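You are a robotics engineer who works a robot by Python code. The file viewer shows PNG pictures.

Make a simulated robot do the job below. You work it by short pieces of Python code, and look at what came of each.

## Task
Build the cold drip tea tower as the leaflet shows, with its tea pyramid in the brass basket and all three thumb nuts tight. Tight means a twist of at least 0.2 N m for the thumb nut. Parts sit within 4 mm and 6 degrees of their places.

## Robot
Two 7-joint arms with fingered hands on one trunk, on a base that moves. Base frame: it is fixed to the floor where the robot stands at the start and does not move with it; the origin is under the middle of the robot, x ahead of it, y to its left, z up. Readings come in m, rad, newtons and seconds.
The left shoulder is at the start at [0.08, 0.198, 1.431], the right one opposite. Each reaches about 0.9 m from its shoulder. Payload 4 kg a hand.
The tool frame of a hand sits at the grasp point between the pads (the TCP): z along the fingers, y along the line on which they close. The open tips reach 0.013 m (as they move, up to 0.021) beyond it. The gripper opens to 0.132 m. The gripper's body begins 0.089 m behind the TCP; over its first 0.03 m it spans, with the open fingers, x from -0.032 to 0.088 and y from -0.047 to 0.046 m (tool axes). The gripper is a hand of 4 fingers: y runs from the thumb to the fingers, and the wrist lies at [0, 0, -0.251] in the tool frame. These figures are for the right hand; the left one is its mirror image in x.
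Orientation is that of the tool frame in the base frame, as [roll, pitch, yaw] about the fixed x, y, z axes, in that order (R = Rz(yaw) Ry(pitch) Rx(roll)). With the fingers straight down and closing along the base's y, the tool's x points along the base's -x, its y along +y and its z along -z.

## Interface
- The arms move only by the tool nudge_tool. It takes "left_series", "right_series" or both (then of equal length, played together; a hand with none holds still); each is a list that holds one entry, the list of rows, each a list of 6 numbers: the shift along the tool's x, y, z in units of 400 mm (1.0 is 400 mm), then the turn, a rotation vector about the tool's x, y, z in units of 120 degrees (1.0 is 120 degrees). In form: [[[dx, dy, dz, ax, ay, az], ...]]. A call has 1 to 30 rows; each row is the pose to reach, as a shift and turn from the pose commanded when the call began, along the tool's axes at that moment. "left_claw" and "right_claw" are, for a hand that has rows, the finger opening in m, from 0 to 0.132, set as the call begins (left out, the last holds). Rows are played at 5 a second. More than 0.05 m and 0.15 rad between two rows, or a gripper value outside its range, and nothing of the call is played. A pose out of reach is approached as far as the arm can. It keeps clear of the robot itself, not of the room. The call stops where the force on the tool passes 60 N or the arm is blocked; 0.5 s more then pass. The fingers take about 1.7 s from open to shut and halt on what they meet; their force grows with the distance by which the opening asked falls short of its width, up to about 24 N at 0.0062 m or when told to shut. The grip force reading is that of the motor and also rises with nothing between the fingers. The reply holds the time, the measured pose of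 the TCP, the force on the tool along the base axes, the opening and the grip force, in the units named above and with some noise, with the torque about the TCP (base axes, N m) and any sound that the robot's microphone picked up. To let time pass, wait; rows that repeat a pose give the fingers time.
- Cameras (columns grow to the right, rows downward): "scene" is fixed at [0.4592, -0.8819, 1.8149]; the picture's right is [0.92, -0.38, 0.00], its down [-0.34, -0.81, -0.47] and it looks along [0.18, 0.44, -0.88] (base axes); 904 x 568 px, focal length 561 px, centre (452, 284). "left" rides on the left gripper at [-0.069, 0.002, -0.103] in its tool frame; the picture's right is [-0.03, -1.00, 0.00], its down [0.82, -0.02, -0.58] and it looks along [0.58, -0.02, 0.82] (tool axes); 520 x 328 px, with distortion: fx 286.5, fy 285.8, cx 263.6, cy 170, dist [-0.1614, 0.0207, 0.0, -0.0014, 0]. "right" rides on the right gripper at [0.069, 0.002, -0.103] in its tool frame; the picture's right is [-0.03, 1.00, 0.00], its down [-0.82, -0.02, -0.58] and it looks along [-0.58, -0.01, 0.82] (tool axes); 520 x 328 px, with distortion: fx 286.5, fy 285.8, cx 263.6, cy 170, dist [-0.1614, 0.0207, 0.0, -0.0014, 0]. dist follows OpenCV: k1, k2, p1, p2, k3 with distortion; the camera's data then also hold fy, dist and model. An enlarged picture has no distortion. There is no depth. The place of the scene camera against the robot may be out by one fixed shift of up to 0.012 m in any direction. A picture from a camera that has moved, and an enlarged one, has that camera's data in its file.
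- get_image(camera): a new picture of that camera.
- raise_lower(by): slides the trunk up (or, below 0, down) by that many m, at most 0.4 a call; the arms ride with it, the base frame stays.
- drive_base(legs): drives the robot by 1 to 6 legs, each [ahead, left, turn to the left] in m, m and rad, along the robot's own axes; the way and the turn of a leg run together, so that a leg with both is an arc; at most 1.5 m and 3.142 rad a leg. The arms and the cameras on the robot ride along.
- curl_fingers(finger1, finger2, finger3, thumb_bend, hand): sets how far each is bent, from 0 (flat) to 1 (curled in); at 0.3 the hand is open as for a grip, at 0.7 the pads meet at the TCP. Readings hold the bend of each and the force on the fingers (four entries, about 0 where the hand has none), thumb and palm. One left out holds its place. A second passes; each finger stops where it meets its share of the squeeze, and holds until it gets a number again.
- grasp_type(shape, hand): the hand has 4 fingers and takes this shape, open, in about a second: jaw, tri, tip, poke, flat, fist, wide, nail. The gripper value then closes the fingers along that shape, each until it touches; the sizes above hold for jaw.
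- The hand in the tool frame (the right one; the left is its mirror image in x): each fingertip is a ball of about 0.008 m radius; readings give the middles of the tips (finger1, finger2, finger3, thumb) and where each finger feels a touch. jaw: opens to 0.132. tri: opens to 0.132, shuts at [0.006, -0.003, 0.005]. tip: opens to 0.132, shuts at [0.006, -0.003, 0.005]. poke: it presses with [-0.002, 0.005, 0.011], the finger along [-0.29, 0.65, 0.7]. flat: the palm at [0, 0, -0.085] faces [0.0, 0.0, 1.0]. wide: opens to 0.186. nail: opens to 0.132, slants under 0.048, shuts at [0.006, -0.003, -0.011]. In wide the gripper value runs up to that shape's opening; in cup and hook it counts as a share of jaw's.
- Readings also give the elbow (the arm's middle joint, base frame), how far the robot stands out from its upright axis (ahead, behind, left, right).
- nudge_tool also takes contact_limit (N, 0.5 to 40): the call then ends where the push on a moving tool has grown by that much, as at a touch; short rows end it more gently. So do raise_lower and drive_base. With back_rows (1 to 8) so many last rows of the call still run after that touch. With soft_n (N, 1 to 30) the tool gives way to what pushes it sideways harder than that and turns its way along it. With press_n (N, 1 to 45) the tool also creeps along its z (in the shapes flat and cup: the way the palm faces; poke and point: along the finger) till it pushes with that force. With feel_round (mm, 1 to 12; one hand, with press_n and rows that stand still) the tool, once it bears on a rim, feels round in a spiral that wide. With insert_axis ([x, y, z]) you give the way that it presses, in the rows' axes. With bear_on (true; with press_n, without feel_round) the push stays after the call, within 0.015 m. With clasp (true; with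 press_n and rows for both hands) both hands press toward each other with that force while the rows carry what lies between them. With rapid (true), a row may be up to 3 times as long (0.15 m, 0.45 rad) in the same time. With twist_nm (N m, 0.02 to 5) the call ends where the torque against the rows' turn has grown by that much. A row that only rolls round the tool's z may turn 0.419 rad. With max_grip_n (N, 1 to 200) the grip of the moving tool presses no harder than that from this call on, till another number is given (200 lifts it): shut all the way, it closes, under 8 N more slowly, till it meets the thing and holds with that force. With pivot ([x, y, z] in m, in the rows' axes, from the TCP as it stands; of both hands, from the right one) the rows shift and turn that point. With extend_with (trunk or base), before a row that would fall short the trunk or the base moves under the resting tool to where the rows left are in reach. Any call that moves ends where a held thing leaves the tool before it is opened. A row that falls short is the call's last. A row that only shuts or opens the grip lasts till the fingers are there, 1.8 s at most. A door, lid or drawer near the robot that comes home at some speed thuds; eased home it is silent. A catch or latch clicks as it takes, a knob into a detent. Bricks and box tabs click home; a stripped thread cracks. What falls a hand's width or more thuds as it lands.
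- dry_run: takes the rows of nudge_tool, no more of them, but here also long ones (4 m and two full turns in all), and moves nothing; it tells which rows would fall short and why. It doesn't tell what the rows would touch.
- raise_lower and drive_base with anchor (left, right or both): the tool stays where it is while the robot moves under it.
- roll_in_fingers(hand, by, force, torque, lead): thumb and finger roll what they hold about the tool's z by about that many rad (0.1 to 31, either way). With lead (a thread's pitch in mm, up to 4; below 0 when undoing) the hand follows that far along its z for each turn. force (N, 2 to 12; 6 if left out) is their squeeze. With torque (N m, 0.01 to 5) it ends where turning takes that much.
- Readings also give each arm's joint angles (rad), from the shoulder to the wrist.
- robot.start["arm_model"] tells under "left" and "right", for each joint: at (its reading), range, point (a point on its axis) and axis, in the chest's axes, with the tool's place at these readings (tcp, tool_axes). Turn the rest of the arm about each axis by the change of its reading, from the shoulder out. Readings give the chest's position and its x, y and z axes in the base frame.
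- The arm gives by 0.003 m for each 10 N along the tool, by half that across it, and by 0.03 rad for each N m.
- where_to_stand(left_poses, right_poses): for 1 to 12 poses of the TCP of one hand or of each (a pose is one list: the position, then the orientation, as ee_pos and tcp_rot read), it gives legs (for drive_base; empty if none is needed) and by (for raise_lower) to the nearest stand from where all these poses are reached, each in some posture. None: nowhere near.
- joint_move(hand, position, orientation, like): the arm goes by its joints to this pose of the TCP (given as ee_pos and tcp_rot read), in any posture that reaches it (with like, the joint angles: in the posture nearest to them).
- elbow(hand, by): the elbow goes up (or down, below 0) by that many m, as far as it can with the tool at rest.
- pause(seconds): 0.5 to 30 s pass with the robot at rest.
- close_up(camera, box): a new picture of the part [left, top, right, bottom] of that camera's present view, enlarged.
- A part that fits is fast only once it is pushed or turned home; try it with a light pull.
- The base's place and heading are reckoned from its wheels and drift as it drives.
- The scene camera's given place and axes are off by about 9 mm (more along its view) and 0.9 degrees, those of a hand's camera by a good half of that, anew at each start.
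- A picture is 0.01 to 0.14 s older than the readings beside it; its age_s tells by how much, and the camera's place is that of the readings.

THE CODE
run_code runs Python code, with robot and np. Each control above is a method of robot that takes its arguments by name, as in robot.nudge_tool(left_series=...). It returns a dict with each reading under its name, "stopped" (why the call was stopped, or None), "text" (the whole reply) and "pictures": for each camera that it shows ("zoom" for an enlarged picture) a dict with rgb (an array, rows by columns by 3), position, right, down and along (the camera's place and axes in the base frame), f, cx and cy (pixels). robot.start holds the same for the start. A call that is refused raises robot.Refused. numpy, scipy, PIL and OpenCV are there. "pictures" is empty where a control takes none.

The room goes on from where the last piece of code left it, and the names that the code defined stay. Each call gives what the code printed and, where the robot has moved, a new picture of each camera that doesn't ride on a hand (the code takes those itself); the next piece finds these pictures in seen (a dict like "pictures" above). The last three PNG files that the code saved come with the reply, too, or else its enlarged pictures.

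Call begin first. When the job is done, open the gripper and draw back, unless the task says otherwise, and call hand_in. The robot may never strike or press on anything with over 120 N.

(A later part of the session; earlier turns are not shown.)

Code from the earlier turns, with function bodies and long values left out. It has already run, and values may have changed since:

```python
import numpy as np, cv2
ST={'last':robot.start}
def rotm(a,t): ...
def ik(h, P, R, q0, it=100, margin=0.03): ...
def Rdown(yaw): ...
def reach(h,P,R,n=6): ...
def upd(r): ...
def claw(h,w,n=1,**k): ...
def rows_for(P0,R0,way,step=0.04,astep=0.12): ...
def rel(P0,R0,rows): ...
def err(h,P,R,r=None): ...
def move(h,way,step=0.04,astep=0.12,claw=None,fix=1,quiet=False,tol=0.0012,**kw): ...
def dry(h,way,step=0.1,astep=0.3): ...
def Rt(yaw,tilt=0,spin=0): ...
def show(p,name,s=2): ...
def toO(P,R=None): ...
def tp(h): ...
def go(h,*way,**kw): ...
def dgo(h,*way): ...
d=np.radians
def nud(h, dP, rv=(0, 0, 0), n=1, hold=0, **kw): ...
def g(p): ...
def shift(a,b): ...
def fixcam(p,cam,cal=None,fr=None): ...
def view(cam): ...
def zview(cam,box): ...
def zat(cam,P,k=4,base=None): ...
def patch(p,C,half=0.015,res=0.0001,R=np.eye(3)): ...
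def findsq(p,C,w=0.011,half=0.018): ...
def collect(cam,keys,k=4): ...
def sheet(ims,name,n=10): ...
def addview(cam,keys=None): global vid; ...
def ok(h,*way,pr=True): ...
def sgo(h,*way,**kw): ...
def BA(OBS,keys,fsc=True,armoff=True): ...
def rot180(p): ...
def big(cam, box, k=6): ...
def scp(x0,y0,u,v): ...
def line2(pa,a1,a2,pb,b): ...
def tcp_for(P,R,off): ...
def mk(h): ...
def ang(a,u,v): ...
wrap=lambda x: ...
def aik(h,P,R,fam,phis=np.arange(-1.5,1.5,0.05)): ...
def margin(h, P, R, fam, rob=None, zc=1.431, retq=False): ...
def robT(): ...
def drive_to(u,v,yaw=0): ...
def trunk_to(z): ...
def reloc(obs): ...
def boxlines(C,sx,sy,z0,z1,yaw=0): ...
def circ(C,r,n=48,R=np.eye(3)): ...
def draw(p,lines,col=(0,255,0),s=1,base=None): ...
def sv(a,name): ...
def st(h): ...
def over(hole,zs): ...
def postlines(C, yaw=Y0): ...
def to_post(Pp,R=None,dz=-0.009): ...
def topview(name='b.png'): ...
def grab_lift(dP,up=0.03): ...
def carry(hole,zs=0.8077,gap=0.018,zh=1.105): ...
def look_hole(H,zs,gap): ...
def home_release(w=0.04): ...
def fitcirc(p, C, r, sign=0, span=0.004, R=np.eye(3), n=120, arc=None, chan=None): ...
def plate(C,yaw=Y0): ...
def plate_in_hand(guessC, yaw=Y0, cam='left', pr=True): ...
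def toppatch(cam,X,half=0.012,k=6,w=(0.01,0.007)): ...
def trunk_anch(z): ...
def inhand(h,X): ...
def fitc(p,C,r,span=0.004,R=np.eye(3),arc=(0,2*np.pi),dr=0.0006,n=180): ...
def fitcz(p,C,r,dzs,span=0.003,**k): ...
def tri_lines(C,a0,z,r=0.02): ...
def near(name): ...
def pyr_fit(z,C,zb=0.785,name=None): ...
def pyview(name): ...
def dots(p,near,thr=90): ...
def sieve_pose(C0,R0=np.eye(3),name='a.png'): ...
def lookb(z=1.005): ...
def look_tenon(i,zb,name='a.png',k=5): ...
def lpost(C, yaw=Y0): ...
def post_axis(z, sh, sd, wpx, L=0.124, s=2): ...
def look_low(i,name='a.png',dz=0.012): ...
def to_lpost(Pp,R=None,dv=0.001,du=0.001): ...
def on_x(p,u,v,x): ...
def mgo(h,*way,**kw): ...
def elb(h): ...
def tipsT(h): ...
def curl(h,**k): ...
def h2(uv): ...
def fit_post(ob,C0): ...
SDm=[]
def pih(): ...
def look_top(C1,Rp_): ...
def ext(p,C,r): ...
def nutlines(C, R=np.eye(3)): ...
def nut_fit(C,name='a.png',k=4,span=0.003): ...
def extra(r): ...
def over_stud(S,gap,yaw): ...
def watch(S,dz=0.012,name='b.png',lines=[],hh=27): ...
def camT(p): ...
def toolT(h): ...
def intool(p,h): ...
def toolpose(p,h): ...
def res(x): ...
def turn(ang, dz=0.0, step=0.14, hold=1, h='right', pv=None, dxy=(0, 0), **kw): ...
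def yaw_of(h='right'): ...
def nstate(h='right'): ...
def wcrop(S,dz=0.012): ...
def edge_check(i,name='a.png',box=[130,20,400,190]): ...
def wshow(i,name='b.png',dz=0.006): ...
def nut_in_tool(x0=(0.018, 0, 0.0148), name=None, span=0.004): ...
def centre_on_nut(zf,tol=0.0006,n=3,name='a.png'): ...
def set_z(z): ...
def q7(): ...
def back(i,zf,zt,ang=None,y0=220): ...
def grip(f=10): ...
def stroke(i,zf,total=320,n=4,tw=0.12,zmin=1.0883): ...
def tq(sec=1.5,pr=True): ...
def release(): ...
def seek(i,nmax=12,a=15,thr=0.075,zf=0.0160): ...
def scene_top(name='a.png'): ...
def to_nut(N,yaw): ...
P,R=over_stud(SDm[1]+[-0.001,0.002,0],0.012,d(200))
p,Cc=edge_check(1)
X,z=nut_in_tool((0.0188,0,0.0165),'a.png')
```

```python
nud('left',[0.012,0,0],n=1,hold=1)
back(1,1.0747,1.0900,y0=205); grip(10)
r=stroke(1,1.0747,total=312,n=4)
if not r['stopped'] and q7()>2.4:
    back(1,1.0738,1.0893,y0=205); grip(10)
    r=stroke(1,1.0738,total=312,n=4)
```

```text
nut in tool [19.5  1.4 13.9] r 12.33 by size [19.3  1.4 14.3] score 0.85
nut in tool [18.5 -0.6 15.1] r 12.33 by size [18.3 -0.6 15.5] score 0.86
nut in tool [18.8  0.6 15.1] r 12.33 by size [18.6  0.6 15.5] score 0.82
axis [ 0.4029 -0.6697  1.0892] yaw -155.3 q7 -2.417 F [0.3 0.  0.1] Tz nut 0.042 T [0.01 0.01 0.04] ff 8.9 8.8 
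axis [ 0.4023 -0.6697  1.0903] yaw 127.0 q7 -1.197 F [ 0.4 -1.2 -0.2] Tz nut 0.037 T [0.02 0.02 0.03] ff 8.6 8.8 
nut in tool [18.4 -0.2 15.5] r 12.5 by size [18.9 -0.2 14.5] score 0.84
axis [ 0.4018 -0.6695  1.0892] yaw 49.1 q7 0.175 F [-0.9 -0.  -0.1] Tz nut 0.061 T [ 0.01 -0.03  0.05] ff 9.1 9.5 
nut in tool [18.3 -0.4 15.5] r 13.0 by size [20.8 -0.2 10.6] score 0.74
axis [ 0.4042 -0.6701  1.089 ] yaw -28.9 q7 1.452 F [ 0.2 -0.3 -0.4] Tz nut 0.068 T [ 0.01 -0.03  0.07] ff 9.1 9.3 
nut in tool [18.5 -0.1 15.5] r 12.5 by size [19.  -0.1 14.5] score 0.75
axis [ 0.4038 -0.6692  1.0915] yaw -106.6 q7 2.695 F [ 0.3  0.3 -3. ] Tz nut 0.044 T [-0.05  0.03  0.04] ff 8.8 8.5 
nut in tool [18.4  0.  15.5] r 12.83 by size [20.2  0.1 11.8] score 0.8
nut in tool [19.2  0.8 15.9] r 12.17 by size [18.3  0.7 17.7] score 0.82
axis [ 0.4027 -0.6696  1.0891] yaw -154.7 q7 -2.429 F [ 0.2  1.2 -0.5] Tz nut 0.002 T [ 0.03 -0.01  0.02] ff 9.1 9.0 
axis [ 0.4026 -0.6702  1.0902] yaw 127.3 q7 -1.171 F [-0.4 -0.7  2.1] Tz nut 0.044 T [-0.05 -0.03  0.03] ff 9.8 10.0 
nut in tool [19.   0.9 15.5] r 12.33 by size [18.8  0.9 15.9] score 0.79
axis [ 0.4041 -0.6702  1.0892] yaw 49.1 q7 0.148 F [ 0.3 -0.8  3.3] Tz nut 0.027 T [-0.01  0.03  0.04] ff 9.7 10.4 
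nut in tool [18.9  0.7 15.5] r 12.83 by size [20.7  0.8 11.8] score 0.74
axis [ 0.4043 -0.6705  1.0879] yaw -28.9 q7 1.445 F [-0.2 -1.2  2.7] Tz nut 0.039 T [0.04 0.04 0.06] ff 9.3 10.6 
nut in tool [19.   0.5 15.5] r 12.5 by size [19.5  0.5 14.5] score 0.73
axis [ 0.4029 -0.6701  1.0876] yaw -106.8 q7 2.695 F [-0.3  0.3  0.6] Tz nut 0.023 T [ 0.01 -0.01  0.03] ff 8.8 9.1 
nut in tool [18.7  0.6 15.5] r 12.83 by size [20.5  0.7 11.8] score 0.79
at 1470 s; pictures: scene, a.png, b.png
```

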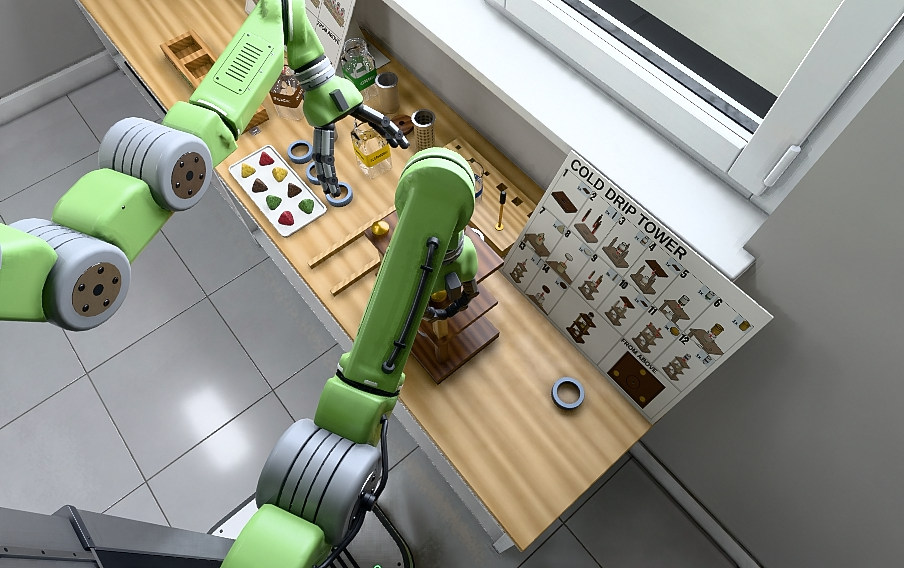

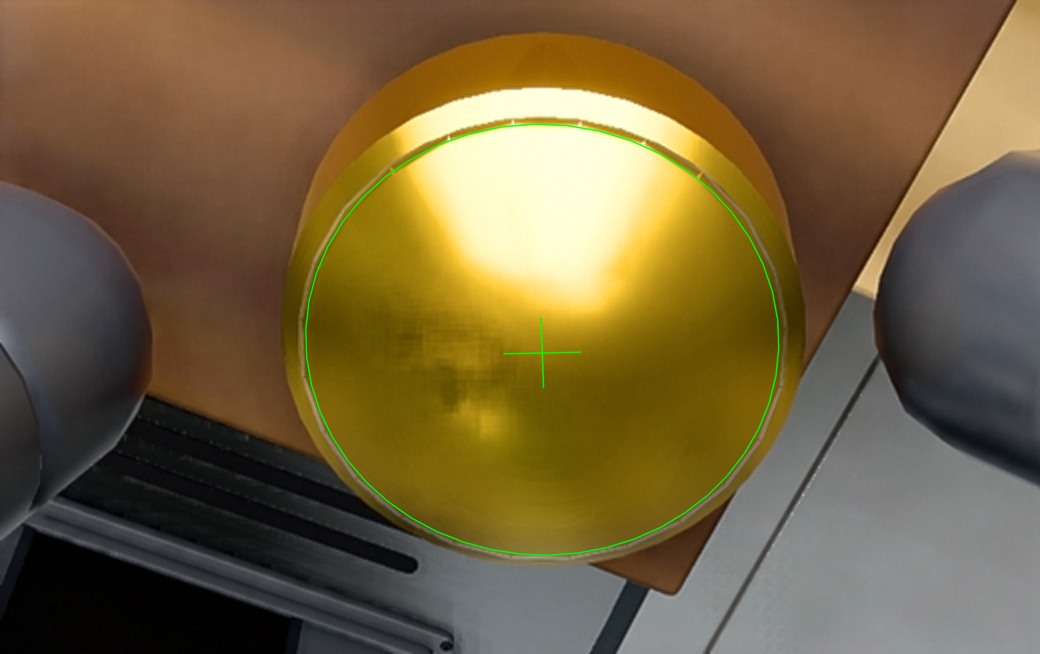

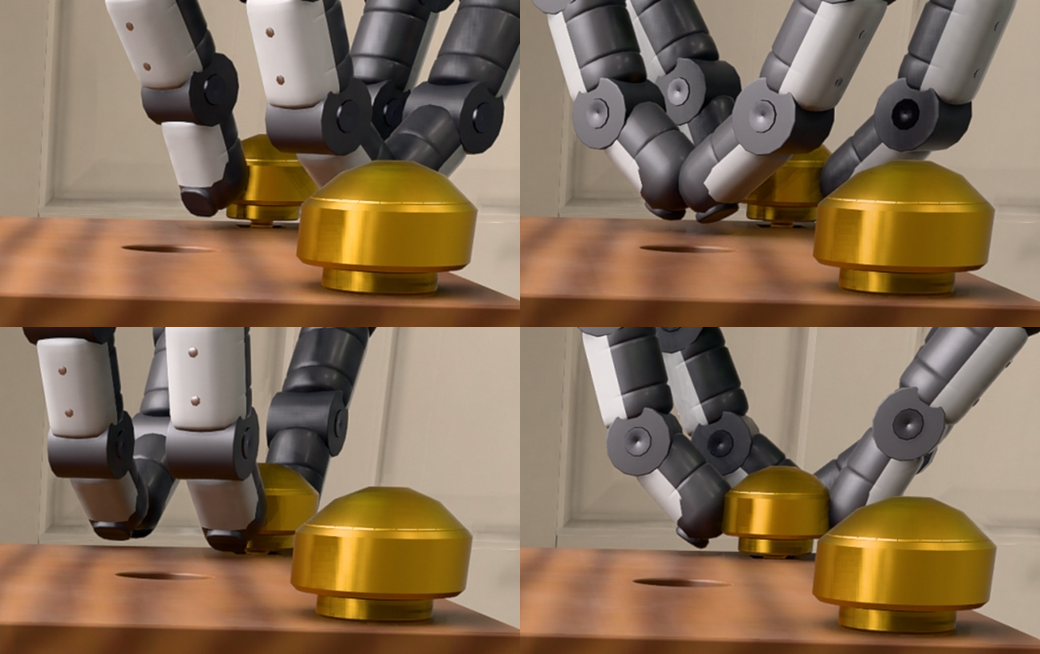

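```python
back(1,1.0730,1.0888,y0=205); grip(10)
r=stroke(1,1.0730,total=312,n=4,tw=0.10)
z=wshow(1,'c.png',dz=0.003)
```

```text
nut in tool [19.5  0.6 16.1] r 12.17 by size [18.6  0.5 17.9] score 0.87
axis [ 0.4033 -0.6708  1.0892] yaw -155.1 q7 -2.428 F [0.3 0.6 1. ] Tz nut 0.012 T [-0.03  0.02  0.02] ff 8.6 8.6 
axis [ 0.4029 -0.6701  1.0894] yaw 126.8 q7 -1.183 F [ 1.  -0.3  1.3] Tz nut -0.012 T [-0.03 -0.03  0.  ] ff 9.0 9.6 
nut in tool [19.1 -0.7 15.5] r 12.33 by size [18.9 -0.7 15.9] score 0.81
axis [ 0.4037 -0.6698  1.0886] yaw 48.8 q7 0.169 F [ 0.  -0.5 -0.1] Tz nut 0.013 T [0.   0.01 0.02] ff 9.5 9.8 
nut in tool [18.9 -0.6 15.5] r 12.5 by size [19.4 -0.6 14.5] score 0.78
axis [ 0.4021 -0.6695  1.0889] yaw -29.0 q7 1.473 F [ 0.7 -1.2  2.6] Tz nut 0.038 T [-0.01  0.    0.05] ff 9.2 10.3 
nut in tool [18.8 -0.7 15.5] r 12.33 by size [18.6 -0.7 15.9] score 0.68
axis [ 0.403  -0.6701  1.0883] yaw -106.7 q7 2.714 F [-0.2 -0.  -0.7] Tz nut 0.006 T [-0.02 -0.04  0.01] ff 9.3 9.1 
nut in tool [18.8 -0.3 15.5] r 12.67 by size [20.  -0.2 13.2] score 0.8
at 1501 s; pictures: scene, a.png, b.png, c.png
```

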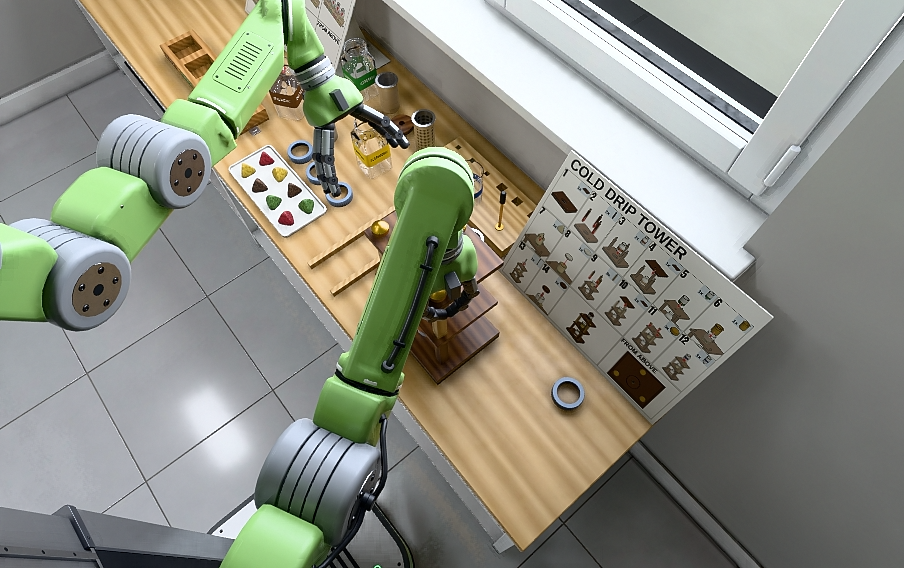

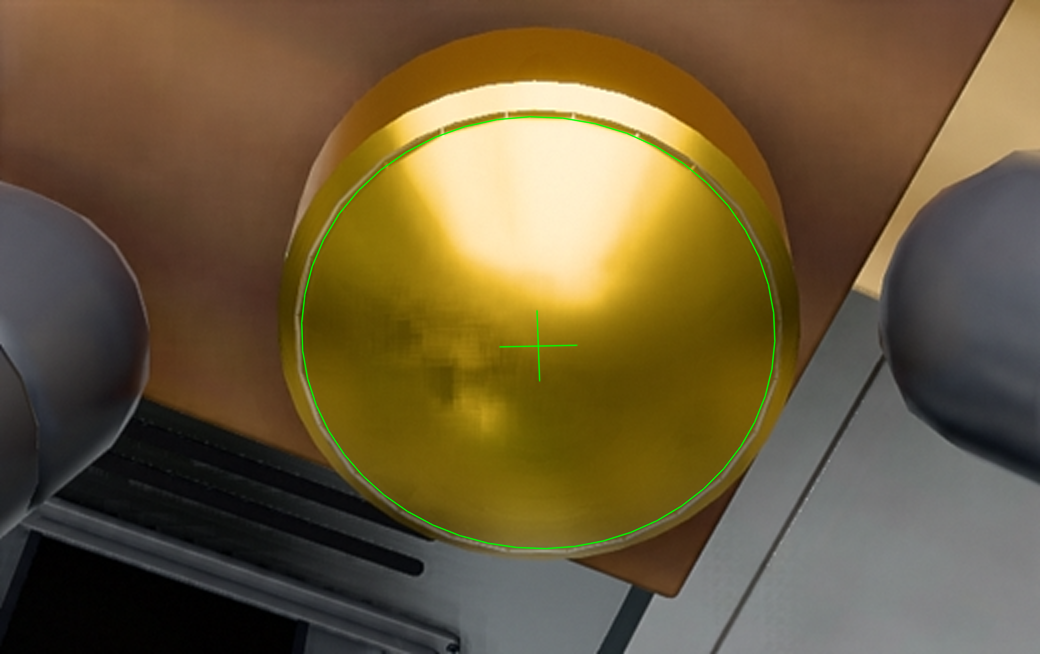

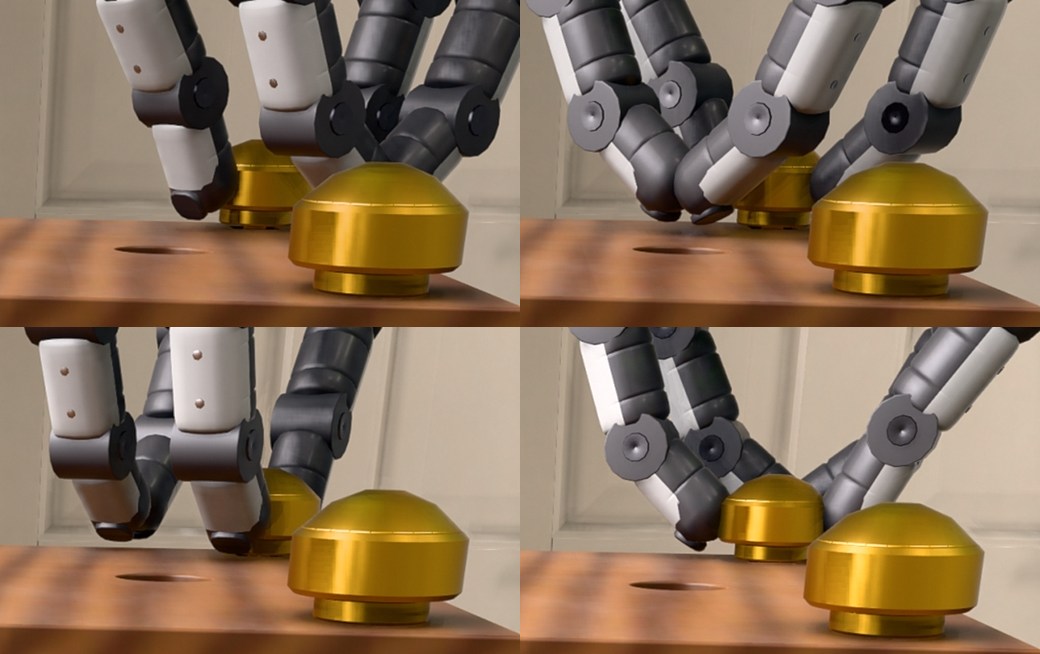

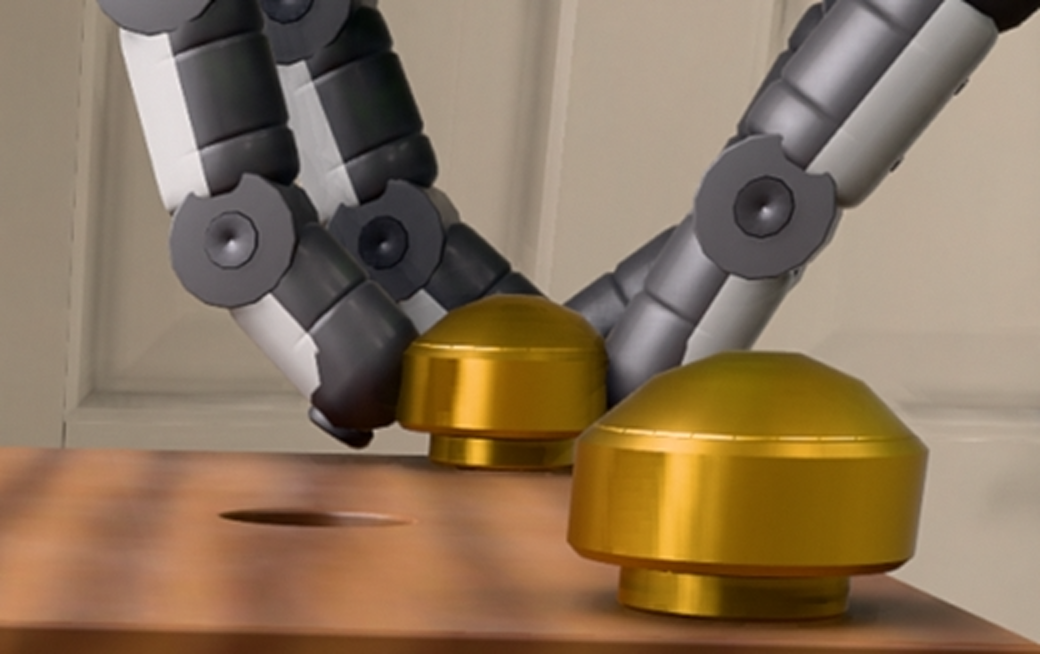

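```python
back(1,1.0723,1.0884,y0=205); grip(10)
print(seek(1,nmax=18,thr=0.085))
z=wshow(1,'b.png',dz=0.003)
```

```text
nut in tool [19.3  0.6 15.7] r 12.17 by size [18.4  0.5 17.5] score 0.81
axis [ 0.4025 -0.67    1.0876] yaw -155.8 q7 -2.41 F [ 0.4 -0.7 -0.8] Tz nut 0.064 T [-0.02 -0.02  0.05] ff 8.7 8.7 
yaw -170.4 axis [ 0.4033 -0.6702  1.087 ] F [ 0.49 -1.1   0.1 ] T [-0.01   0.003  0.03 ] Tz nut 0.051 ff 8.7 9.0 
nut in tool [18.5 -0.2 16. ] r 12.83 by size [20.3 -0.  12.3] score 0.79
yaw 174.8 axis [ 0.4029 -0.6696  1.0883] F [ 0.1  -0.35  0.2 ] T [-0.007  0.044  0.01 ] Tz nut 0.016 ff 8.7 8.5 
nut in tool [18.5 -0.3 16. ] r 12.67 by size [19.7 -0.2 13.6] score 0.76
yaw 159.8 axis [ 0.4036 -0.6701  1.089 ] F [1.03 0.62 0.1 ] T [-0.013  0.025  0.04 ] Tz nut 0.023 ff 8.6 9.0 
nut in tool [18.9 -0.3 16. ] r 12.33 by size [18.7 -0.3 16.4] score 0.77
yaw 144.7 axis [ 0.4023 -0.6703  1.0872] F [-0.64  0.31 -0.2 ] T [0.002 0.041 0.01 ] Tz nut 0.012 ff 9.3 9.5 
nut in tool [18.9 -0.3 16. ] r 12.5 by size [19.4 -0.3 15. ] score 0.77
yaw 129.9 axis [ 0.4029 -0.6695  1.0874] F [ 0.2  -0.69  0.4 ] T [0.035 0.01  0.02 ] Tz nut 0.025 ff 9.4 9.2 
nut in tool [18.7 -0.3 16. ] r 12.33 by size [18.5 -0.3 16.4] score 0.8
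yaw 114.7 axis [ 0.402  -0.669   1.0881] F [-0.85 -0.36 -0.5 ] T [ 0.032 -0.031 -0.03 ] Tz nut -0.013 ff 9.4 9.2 
nut in tool [18.8 -0.3 16. ] r 12.33 by size [18.6 -0.3 16.4] score 0.79
yaw 99.7 axis [ 0.4037 -0.6701  1.0879] F [ 0.36 -0.85  0.1 ] T [ 0.016 -0.016  0.04 ] Tz nut 0.036 ff 9.3 9.3 
nut in tool [18.8 -0.3 16. ] r 12.25 by size [18.3 -0.3 17.1] score 0.72
yaw 84.7 axis [ 0.4027 -0.6695  1.0882] F [ 0.   0.  -0.2] T [ 0.02  -0.038  0.03 ] Tz nut 0.03 ff 9.3 9.8 
nut in tool [18.7 -0.5 16. ] r 12.33 by size [18.5 -0.5 16.4] score 0.71
yaw 69.9 axis [ 0.4029 -0.67    1.0876] F [-0.76  0.24  0.2 ] T [-0.013 -0.007  0.06 ] Tz nut 0.074 ff 9.3 9.7 
nut in tool [18.7 -0.5 16. ] r 12.33 by size [18.5 -0.5 16.4] score 0.7
yaw 54.7 axis [ 0.4021 -0.67    1.0919] F [ 0.51  1.62 -4.1 ] T [ 0.061 -0.072  0.   ] Tz nut 0.009 ff 8.4 8.7 
nut in tool [18.9 -0.4 16. ] r 12.17 by size [18.  -0.5 17.8] score 0.73
yaw 39.8 axis [ 0.4051 -0.6697  1.0915] F [-0.02  1.26 -2.7 ] T [-0.008 -0.092  0.07 ] Tz nut 0.088 ff 9.3 9.1 
nut in tool [18.5 -0.4 16. ] r 12.5 by size [19.  -0.4 15. ] score 0.76
seat
at 1544 s; pictures: scene, a.png, b.png
```

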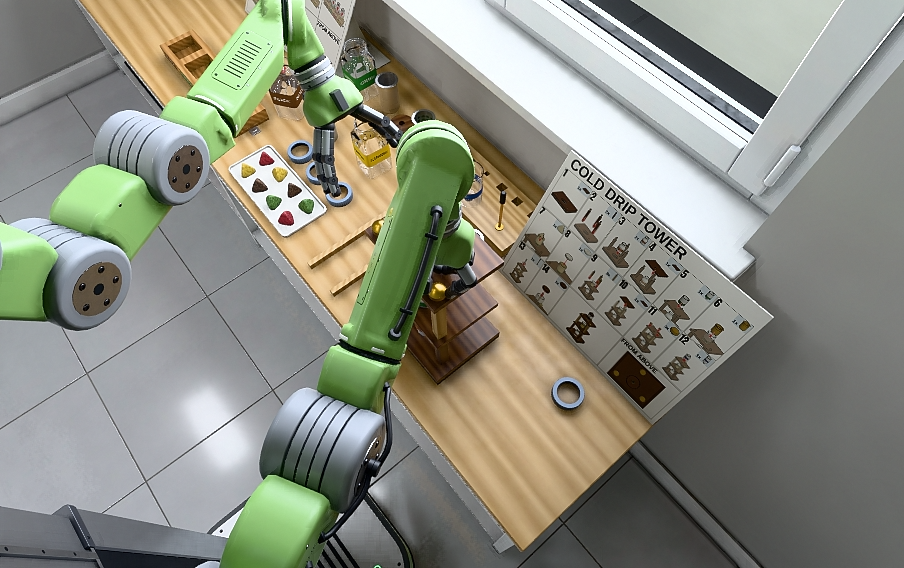

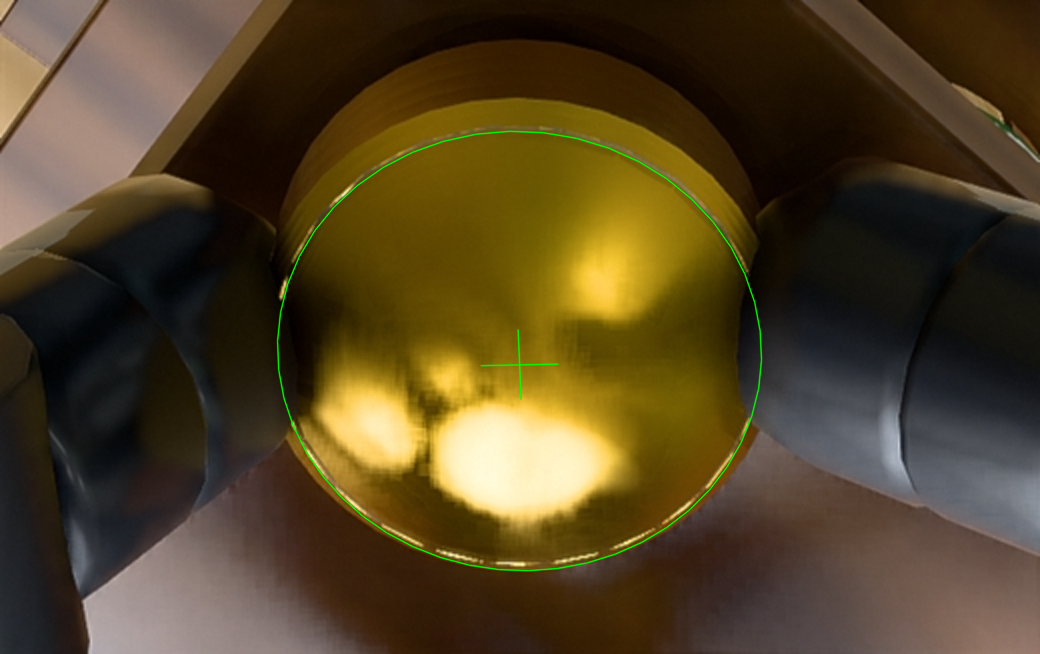

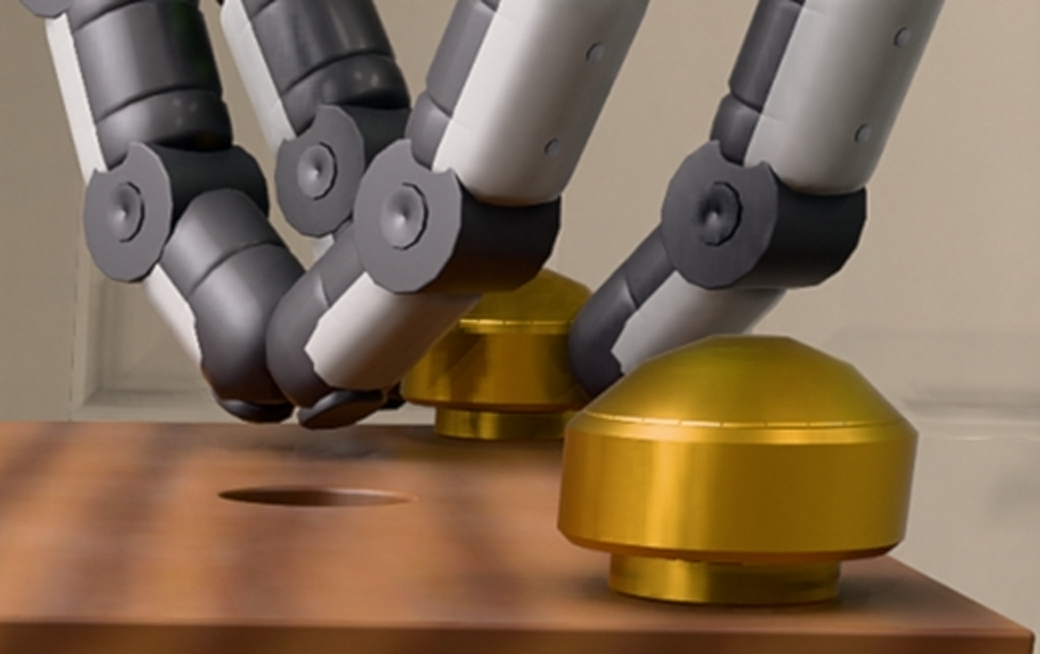

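```python
print(ST['last']['text'][:1500])
r=nud('right',[0,0,-0.002],n=3,hold=2); tq(0.8)
z=wshow(1,'a.png',dz=0.003)
r=nud('right',[0,0,-0.0018],n=3,hold=2); tq(0.8)
z=wshow(1,'b.png',dz=0.003)
```

```text
time_s: 1543.7
left_ee_pos: [0.5627, -0.2232, 1.0513]
left_tcp_rot: [3.141, -0.61, -1.21]
left_ft_force: [-0.1, -0.3, -0.1]
left_mean force: [-0.19, 0.17, -0.06]
left_ft_torque: [0.0, 0.03, -0.03]
left_grip_width: 0.1318
left_finger_force: 0.1
left_shape: jaw
left_bend: [0.3, 0.3, 0.3, 0.3]
left_finger forces: [0.0, 0.0, 0.0, 0.1, 0.0, 0.0]
left_fingertips: [[-0.0186, 0.0744, 0.005], [0.0174, 0.0737, 0.0041], [0.0176, -0.0737, 0.0044], [-0.018, -0.0732, 0.0057]]
left_joint angles: [0.483, 0.408, 0.956, 0.257, 2.826, 2.367, -1.232]
left_elbow: [0.2945, -0.3087, 1.2798]
right_ee_pos: [0.5918, -0.4999, 1.0914]
right_tcp_rot: [-3.141, -0.003, -2.142]
right_ft_force: [-0.4, 1.2, -2.7]
right_mean force: [0.28, 1.0, -2.91]
right_ft_torque: [0.02, -0.09, 0.07]
right_grip_width: 0.0131
right_finger_force: 10.1
right_shape: jaw
right_bend: [0.64, 0.71, 0.71, 0.64]
right_finger forces: [9.3, 0.1, 0.0, 0.0, 9.1, 0.0]
right_fingertips: [[0.0178, 0.0191, 0.0052], [-0.0173, 0.0051, 0.0053], [-0.0177, -0.0059, 0.0037], [0.018, -0.0173, 0.0047]]
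right_touch: [[0.0176, 0.0134, 0.005], -, -, [0.0188, -0.0124, 0.0048]]
right_joint angles: [-0.496, 0.129, 1.159, 0.698, 2.053, 2.63, 0.302]
right_elbow: [0.3863, -0.7192, 1.2552]
trunk travel left (down, up): [-0.842, -0.002]
robot x, y, heading: [0.1146, -0.6964, 0.323]
stands out: [0.657, 0.275, 0.514, 0.288]
chest position: [0.1196, -0.6937, 1.433]
chest axes: [[0.9488, 0.3159, -0.0032], [-0.3159, 0.9488, -0.0015], [0.0025, 0.0024, 1.0]]
stops so
yaw 39.8 axis [ 0.4029 -0.6703  1.0901] F [-0.14  0.57 -1.7 ] T [ 0.038 -0.012  0.03 ] Tz nut 0.039 ff 9.3 9.3 
yaw 39.8 axis [ 0.4026 -0.671   1.087 ] F [ 0.64 -0.62  4.9 ] T [-0.111  0.045  0.05 ] Tz nut 0.034 ff 10.1 10.7
at 1549 s; pictures: scene, a.png, b.png
```

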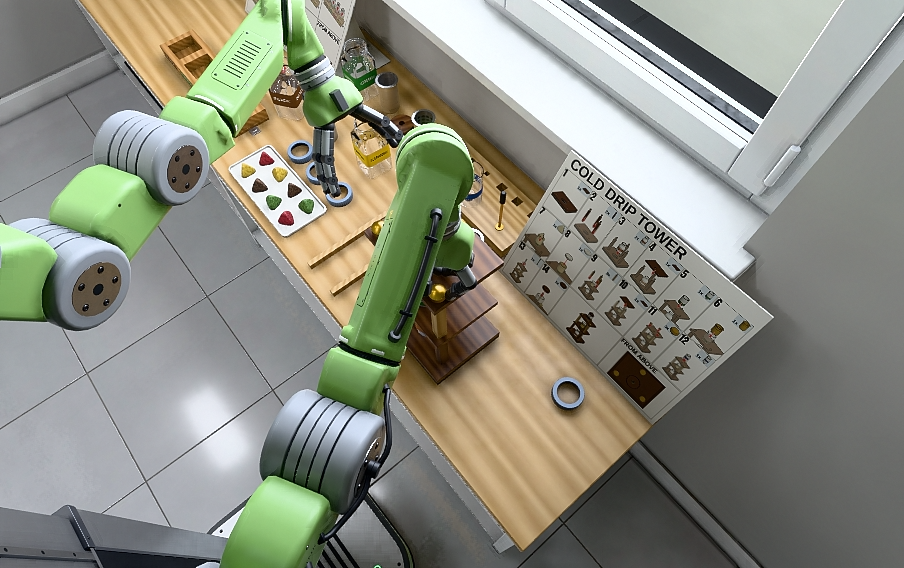

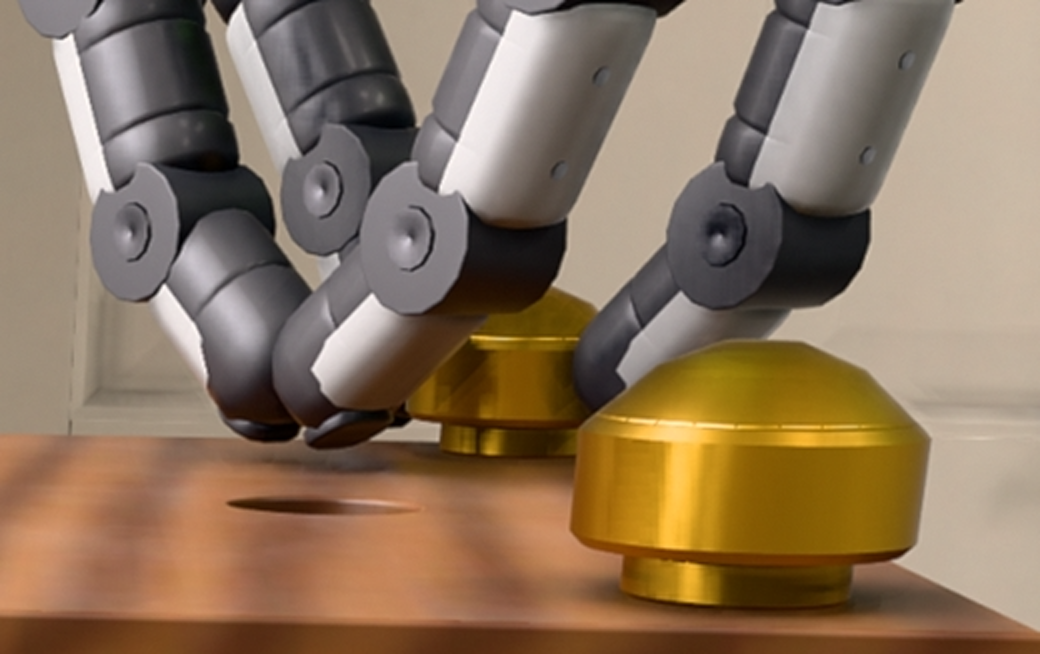

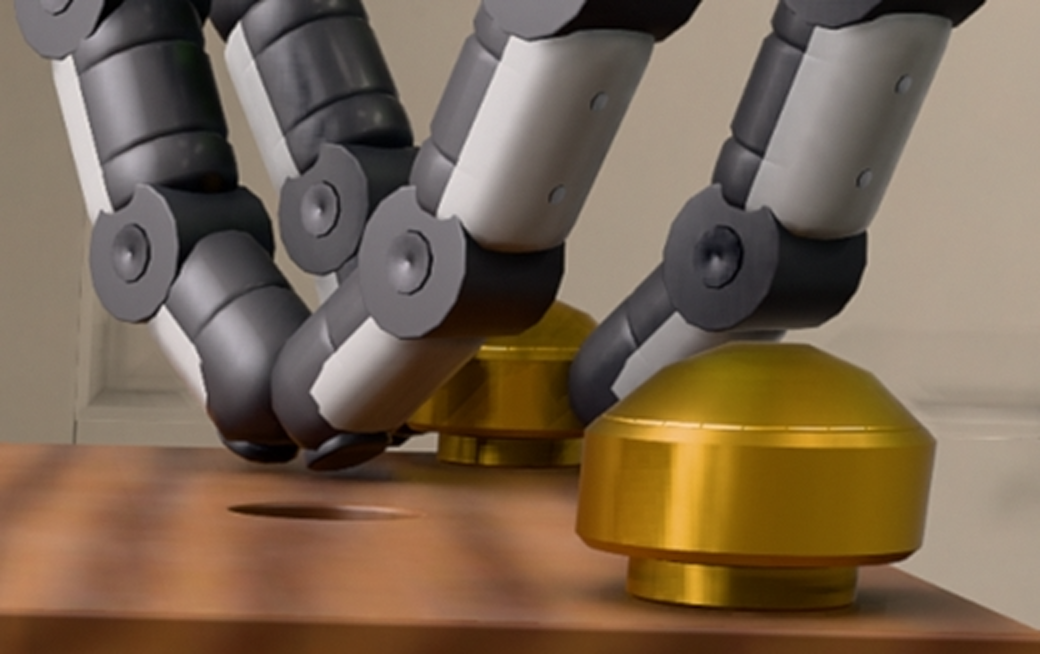

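```python
nud('right',[0,0,0.0006],hold=1)
def tight(i,n=6,a=10,thr=0.26,tw=0.3,zf=0.016,sec=1.0):
    ims=[];ims2=[]
    for k in range(n):
        if q7()>2.75: print('wrist end'); break
        r=turn(d(a),twist_nm=tw,step=0.04,hold=1); T=tq(sec)
        X,z=nut_in_tool((0.0188,0,zf),span=0.003); ims.append(z['rgb']); ims2.append(wcrop(SDm[i],0.003)['rgb'])
        if abs(X[0]-0.0188)>0.0016 or r['stopped'] or T>thr: break
    for L,nm in((ims,'a.png'),(ims2,'b.png')):
        L=L[-6:]
        while len(L)<6: L.append(L[-1]*0)
        sv(np.concatenate([np.concatenate(L[:3],1),np.concatenate(L[3:6],1)],0),nm)
    return T
tight(1,n=6,thr=0.2)
```

```text
yaw 29.7 axis [ 0.4036 -0.6694  1.0868] F [-1.08 -1.76  3.5 ] T [-0.026  0.05   0.03 ] Tz nut 0.012 ff 9.2 9.9 
nut in tool [18.3 -1.1 16. ] r 12.67 by size [19.5 -1.  13.6] score 0.81
yaw 19.6 axis [ 0.4036 -0.6702  1.0869] F [0.69 0.2  3.1 ] T [-0.011  0.098  0.11 ] Tz nut 0.109 ff 9.4 10.3 
nut in tool [18.2 -1.  16. ] r 12.83 by size [20.  -0.8 12.3] score 0.81
yaw 9.8 axis [ 0.4031 -0.6698  1.0877] F [ 0.39 -0.44  2.8 ] T [-0.058  0.05   0.1  ] Tz nut 0.091 ff 9.9 10.4 
nut in tool [18.6 -0.7 16. ] r 12.83 by size [20.4 -0.5 12.3] score 0.79
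yaw -0.0 axis [ 0.4017 -0.6703  1.0871] F [-0.41 -0.29  2.1 ] T [-0.001  0.032  0.09 ] Tz nut 0.085 ff 10.3 10.6 
nut in tool [18.4 -0.9 16. ] r 12.83 by size [20.2 -0.7 12.3] score 0.79
yaw -10.3 axis [ 0.4033 -0.6698  1.087 ] F [0.12 0.38 3.2 ] T [-0.008  0.076  0.12 ] Tz nut 0.127 ff 10.6 11.1 
nut in tool [18.3 -0.9 16. ] r 12.83 by size [20.1 -0.7 12.3] score 0.77
yaw -20.2 axis [ 0.4038 -0.6702  1.087 ] F [-0.69 -0.52  2.2 ] T [0.04  0.061 0.17 ] Tz nut 0.157 ff 10.5 10.9 
nut in tool [18.5 -1.1 16. ] r 12.33 by size [18.3 -1.1 16.4] score 0.7
at 1566 s; pictures: scene, a.png, b.png
```

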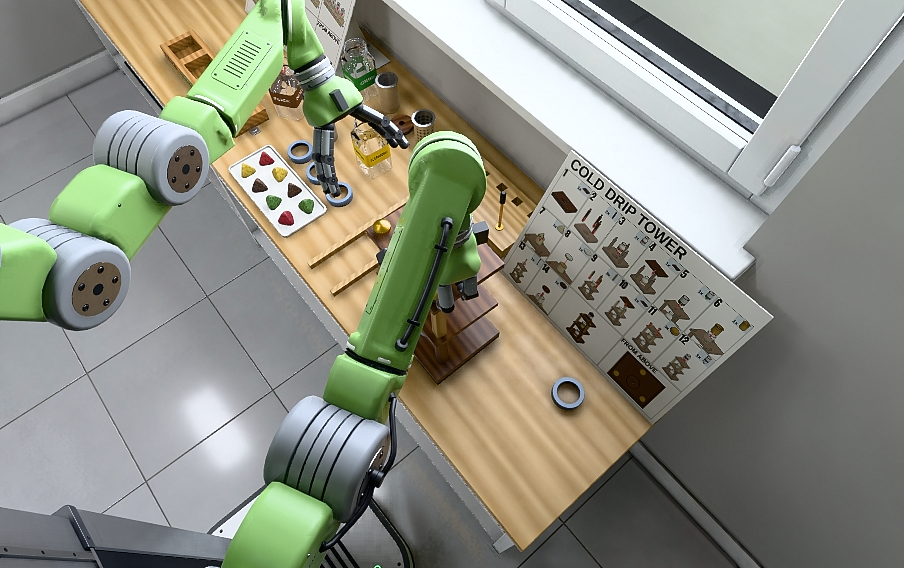

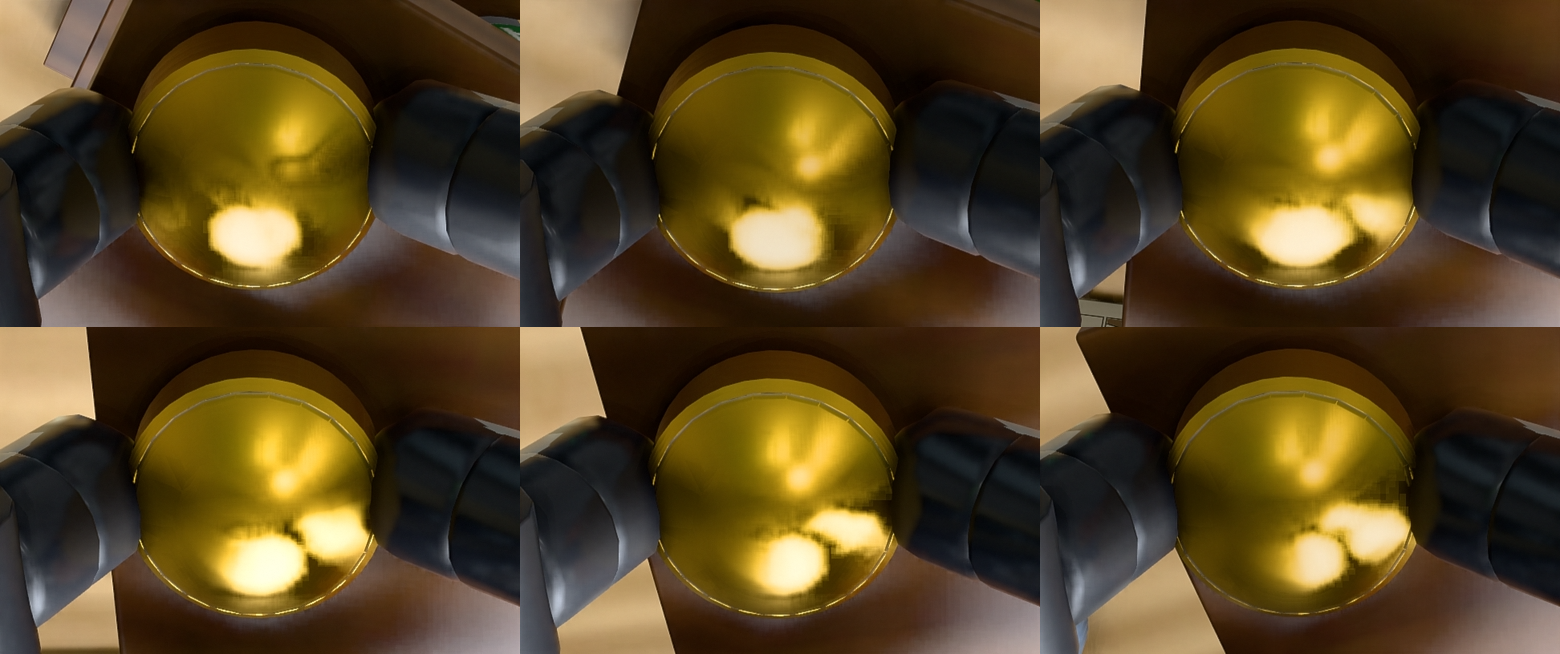

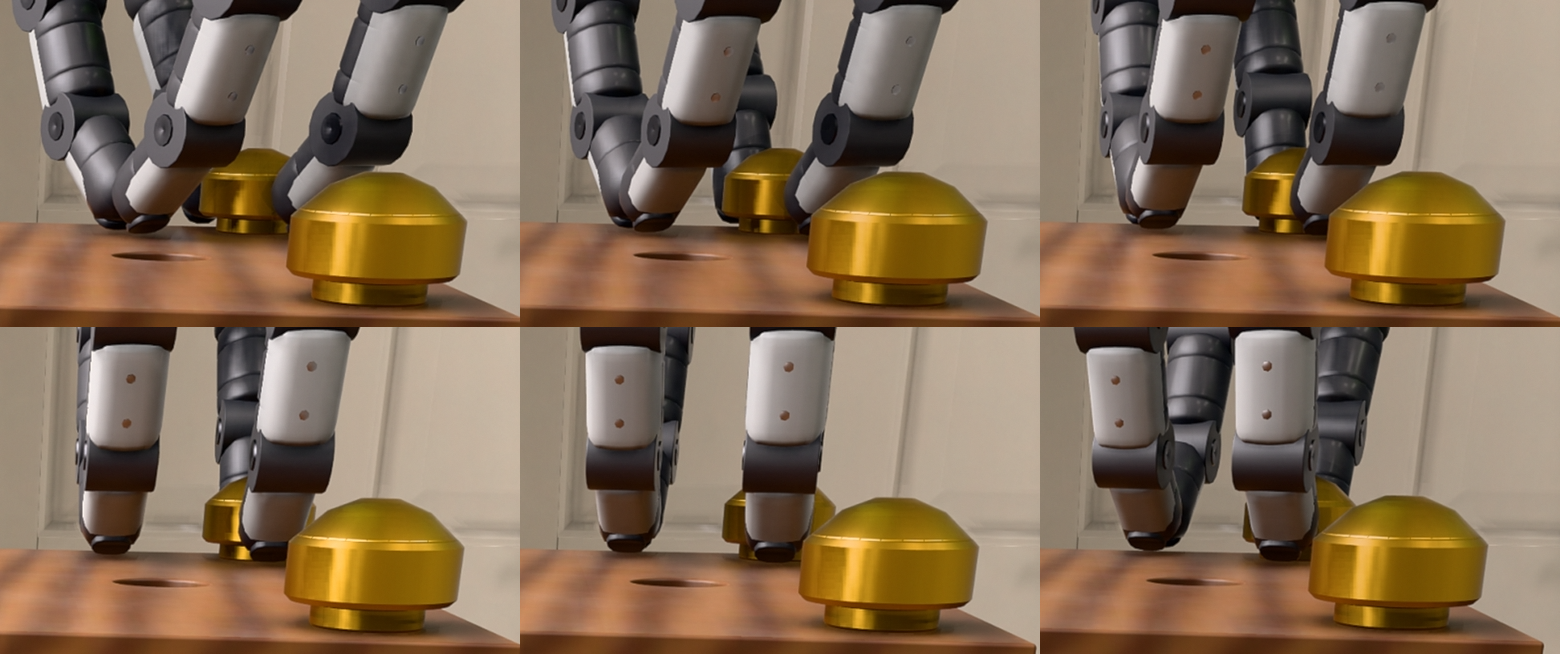

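```python
tight(1,n=5,a=8,thr=0.27)
```

```text
yaw -27.9 axis [ 0.4036 -0.6703  1.0877] F [ 0.38 -0.12  3.3 ] T [0.028 0.023 0.16 ] Tz nut 0.161 ff 10.8 11.0 
nut in tool [18.4 -1.1 16. ] r 12.33 by size [18.2 -1.1 16.4] score 0.72
yaw -36.3 axis [ 0.4013 -0.6698  1.0876] F [-0.68 -0.83 -0.1 ] T [ 0.045 -0.025  0.09 ] Tz nut 0.071 ff 8.1 8.2 
nut in tool [19.4 -0.6 16. ] r 12.33 by size [19.2 -0.6 16.4] score 0.49
yaw -44.2 axis [ 0.4028 -0.6712  1.0863] F [-0.73  0.02  1.7 ] T [0.019 0.026 0.09 ] Tz nut 0.081 ff 9.1 8.4 
nut in tool [17.5 -0.6 16. ] r 12.5 by size [18.  -0.6 15. ] score 0.45
yaw -52.2 axis [ 0.4023 -0.6693  1.0853] F [-0.49  0.78  0.5 ] T [0.034 0.042 0.01 ] Tz nut 0.012 ff 3.4 2.4 
nut in tool [18.3 -2.9 16. ] r 13.0 by size [20.8 -2.6 11. ] score 0.33
yaw -60.7 axis [ 0.4041 -0.6694  1.0872] F [0.05 0.82 3.  ] T [ 0.019 -0.006 -0.05 ] Tz nut -0.042 ff 8.0 4.2 
nut in tool [15.9 -3.4 16. ] r 12.0 by size [14.2 -3.6 19.3] score 0.37
at 1581 s; pictures: scene, a.png, b.png
```

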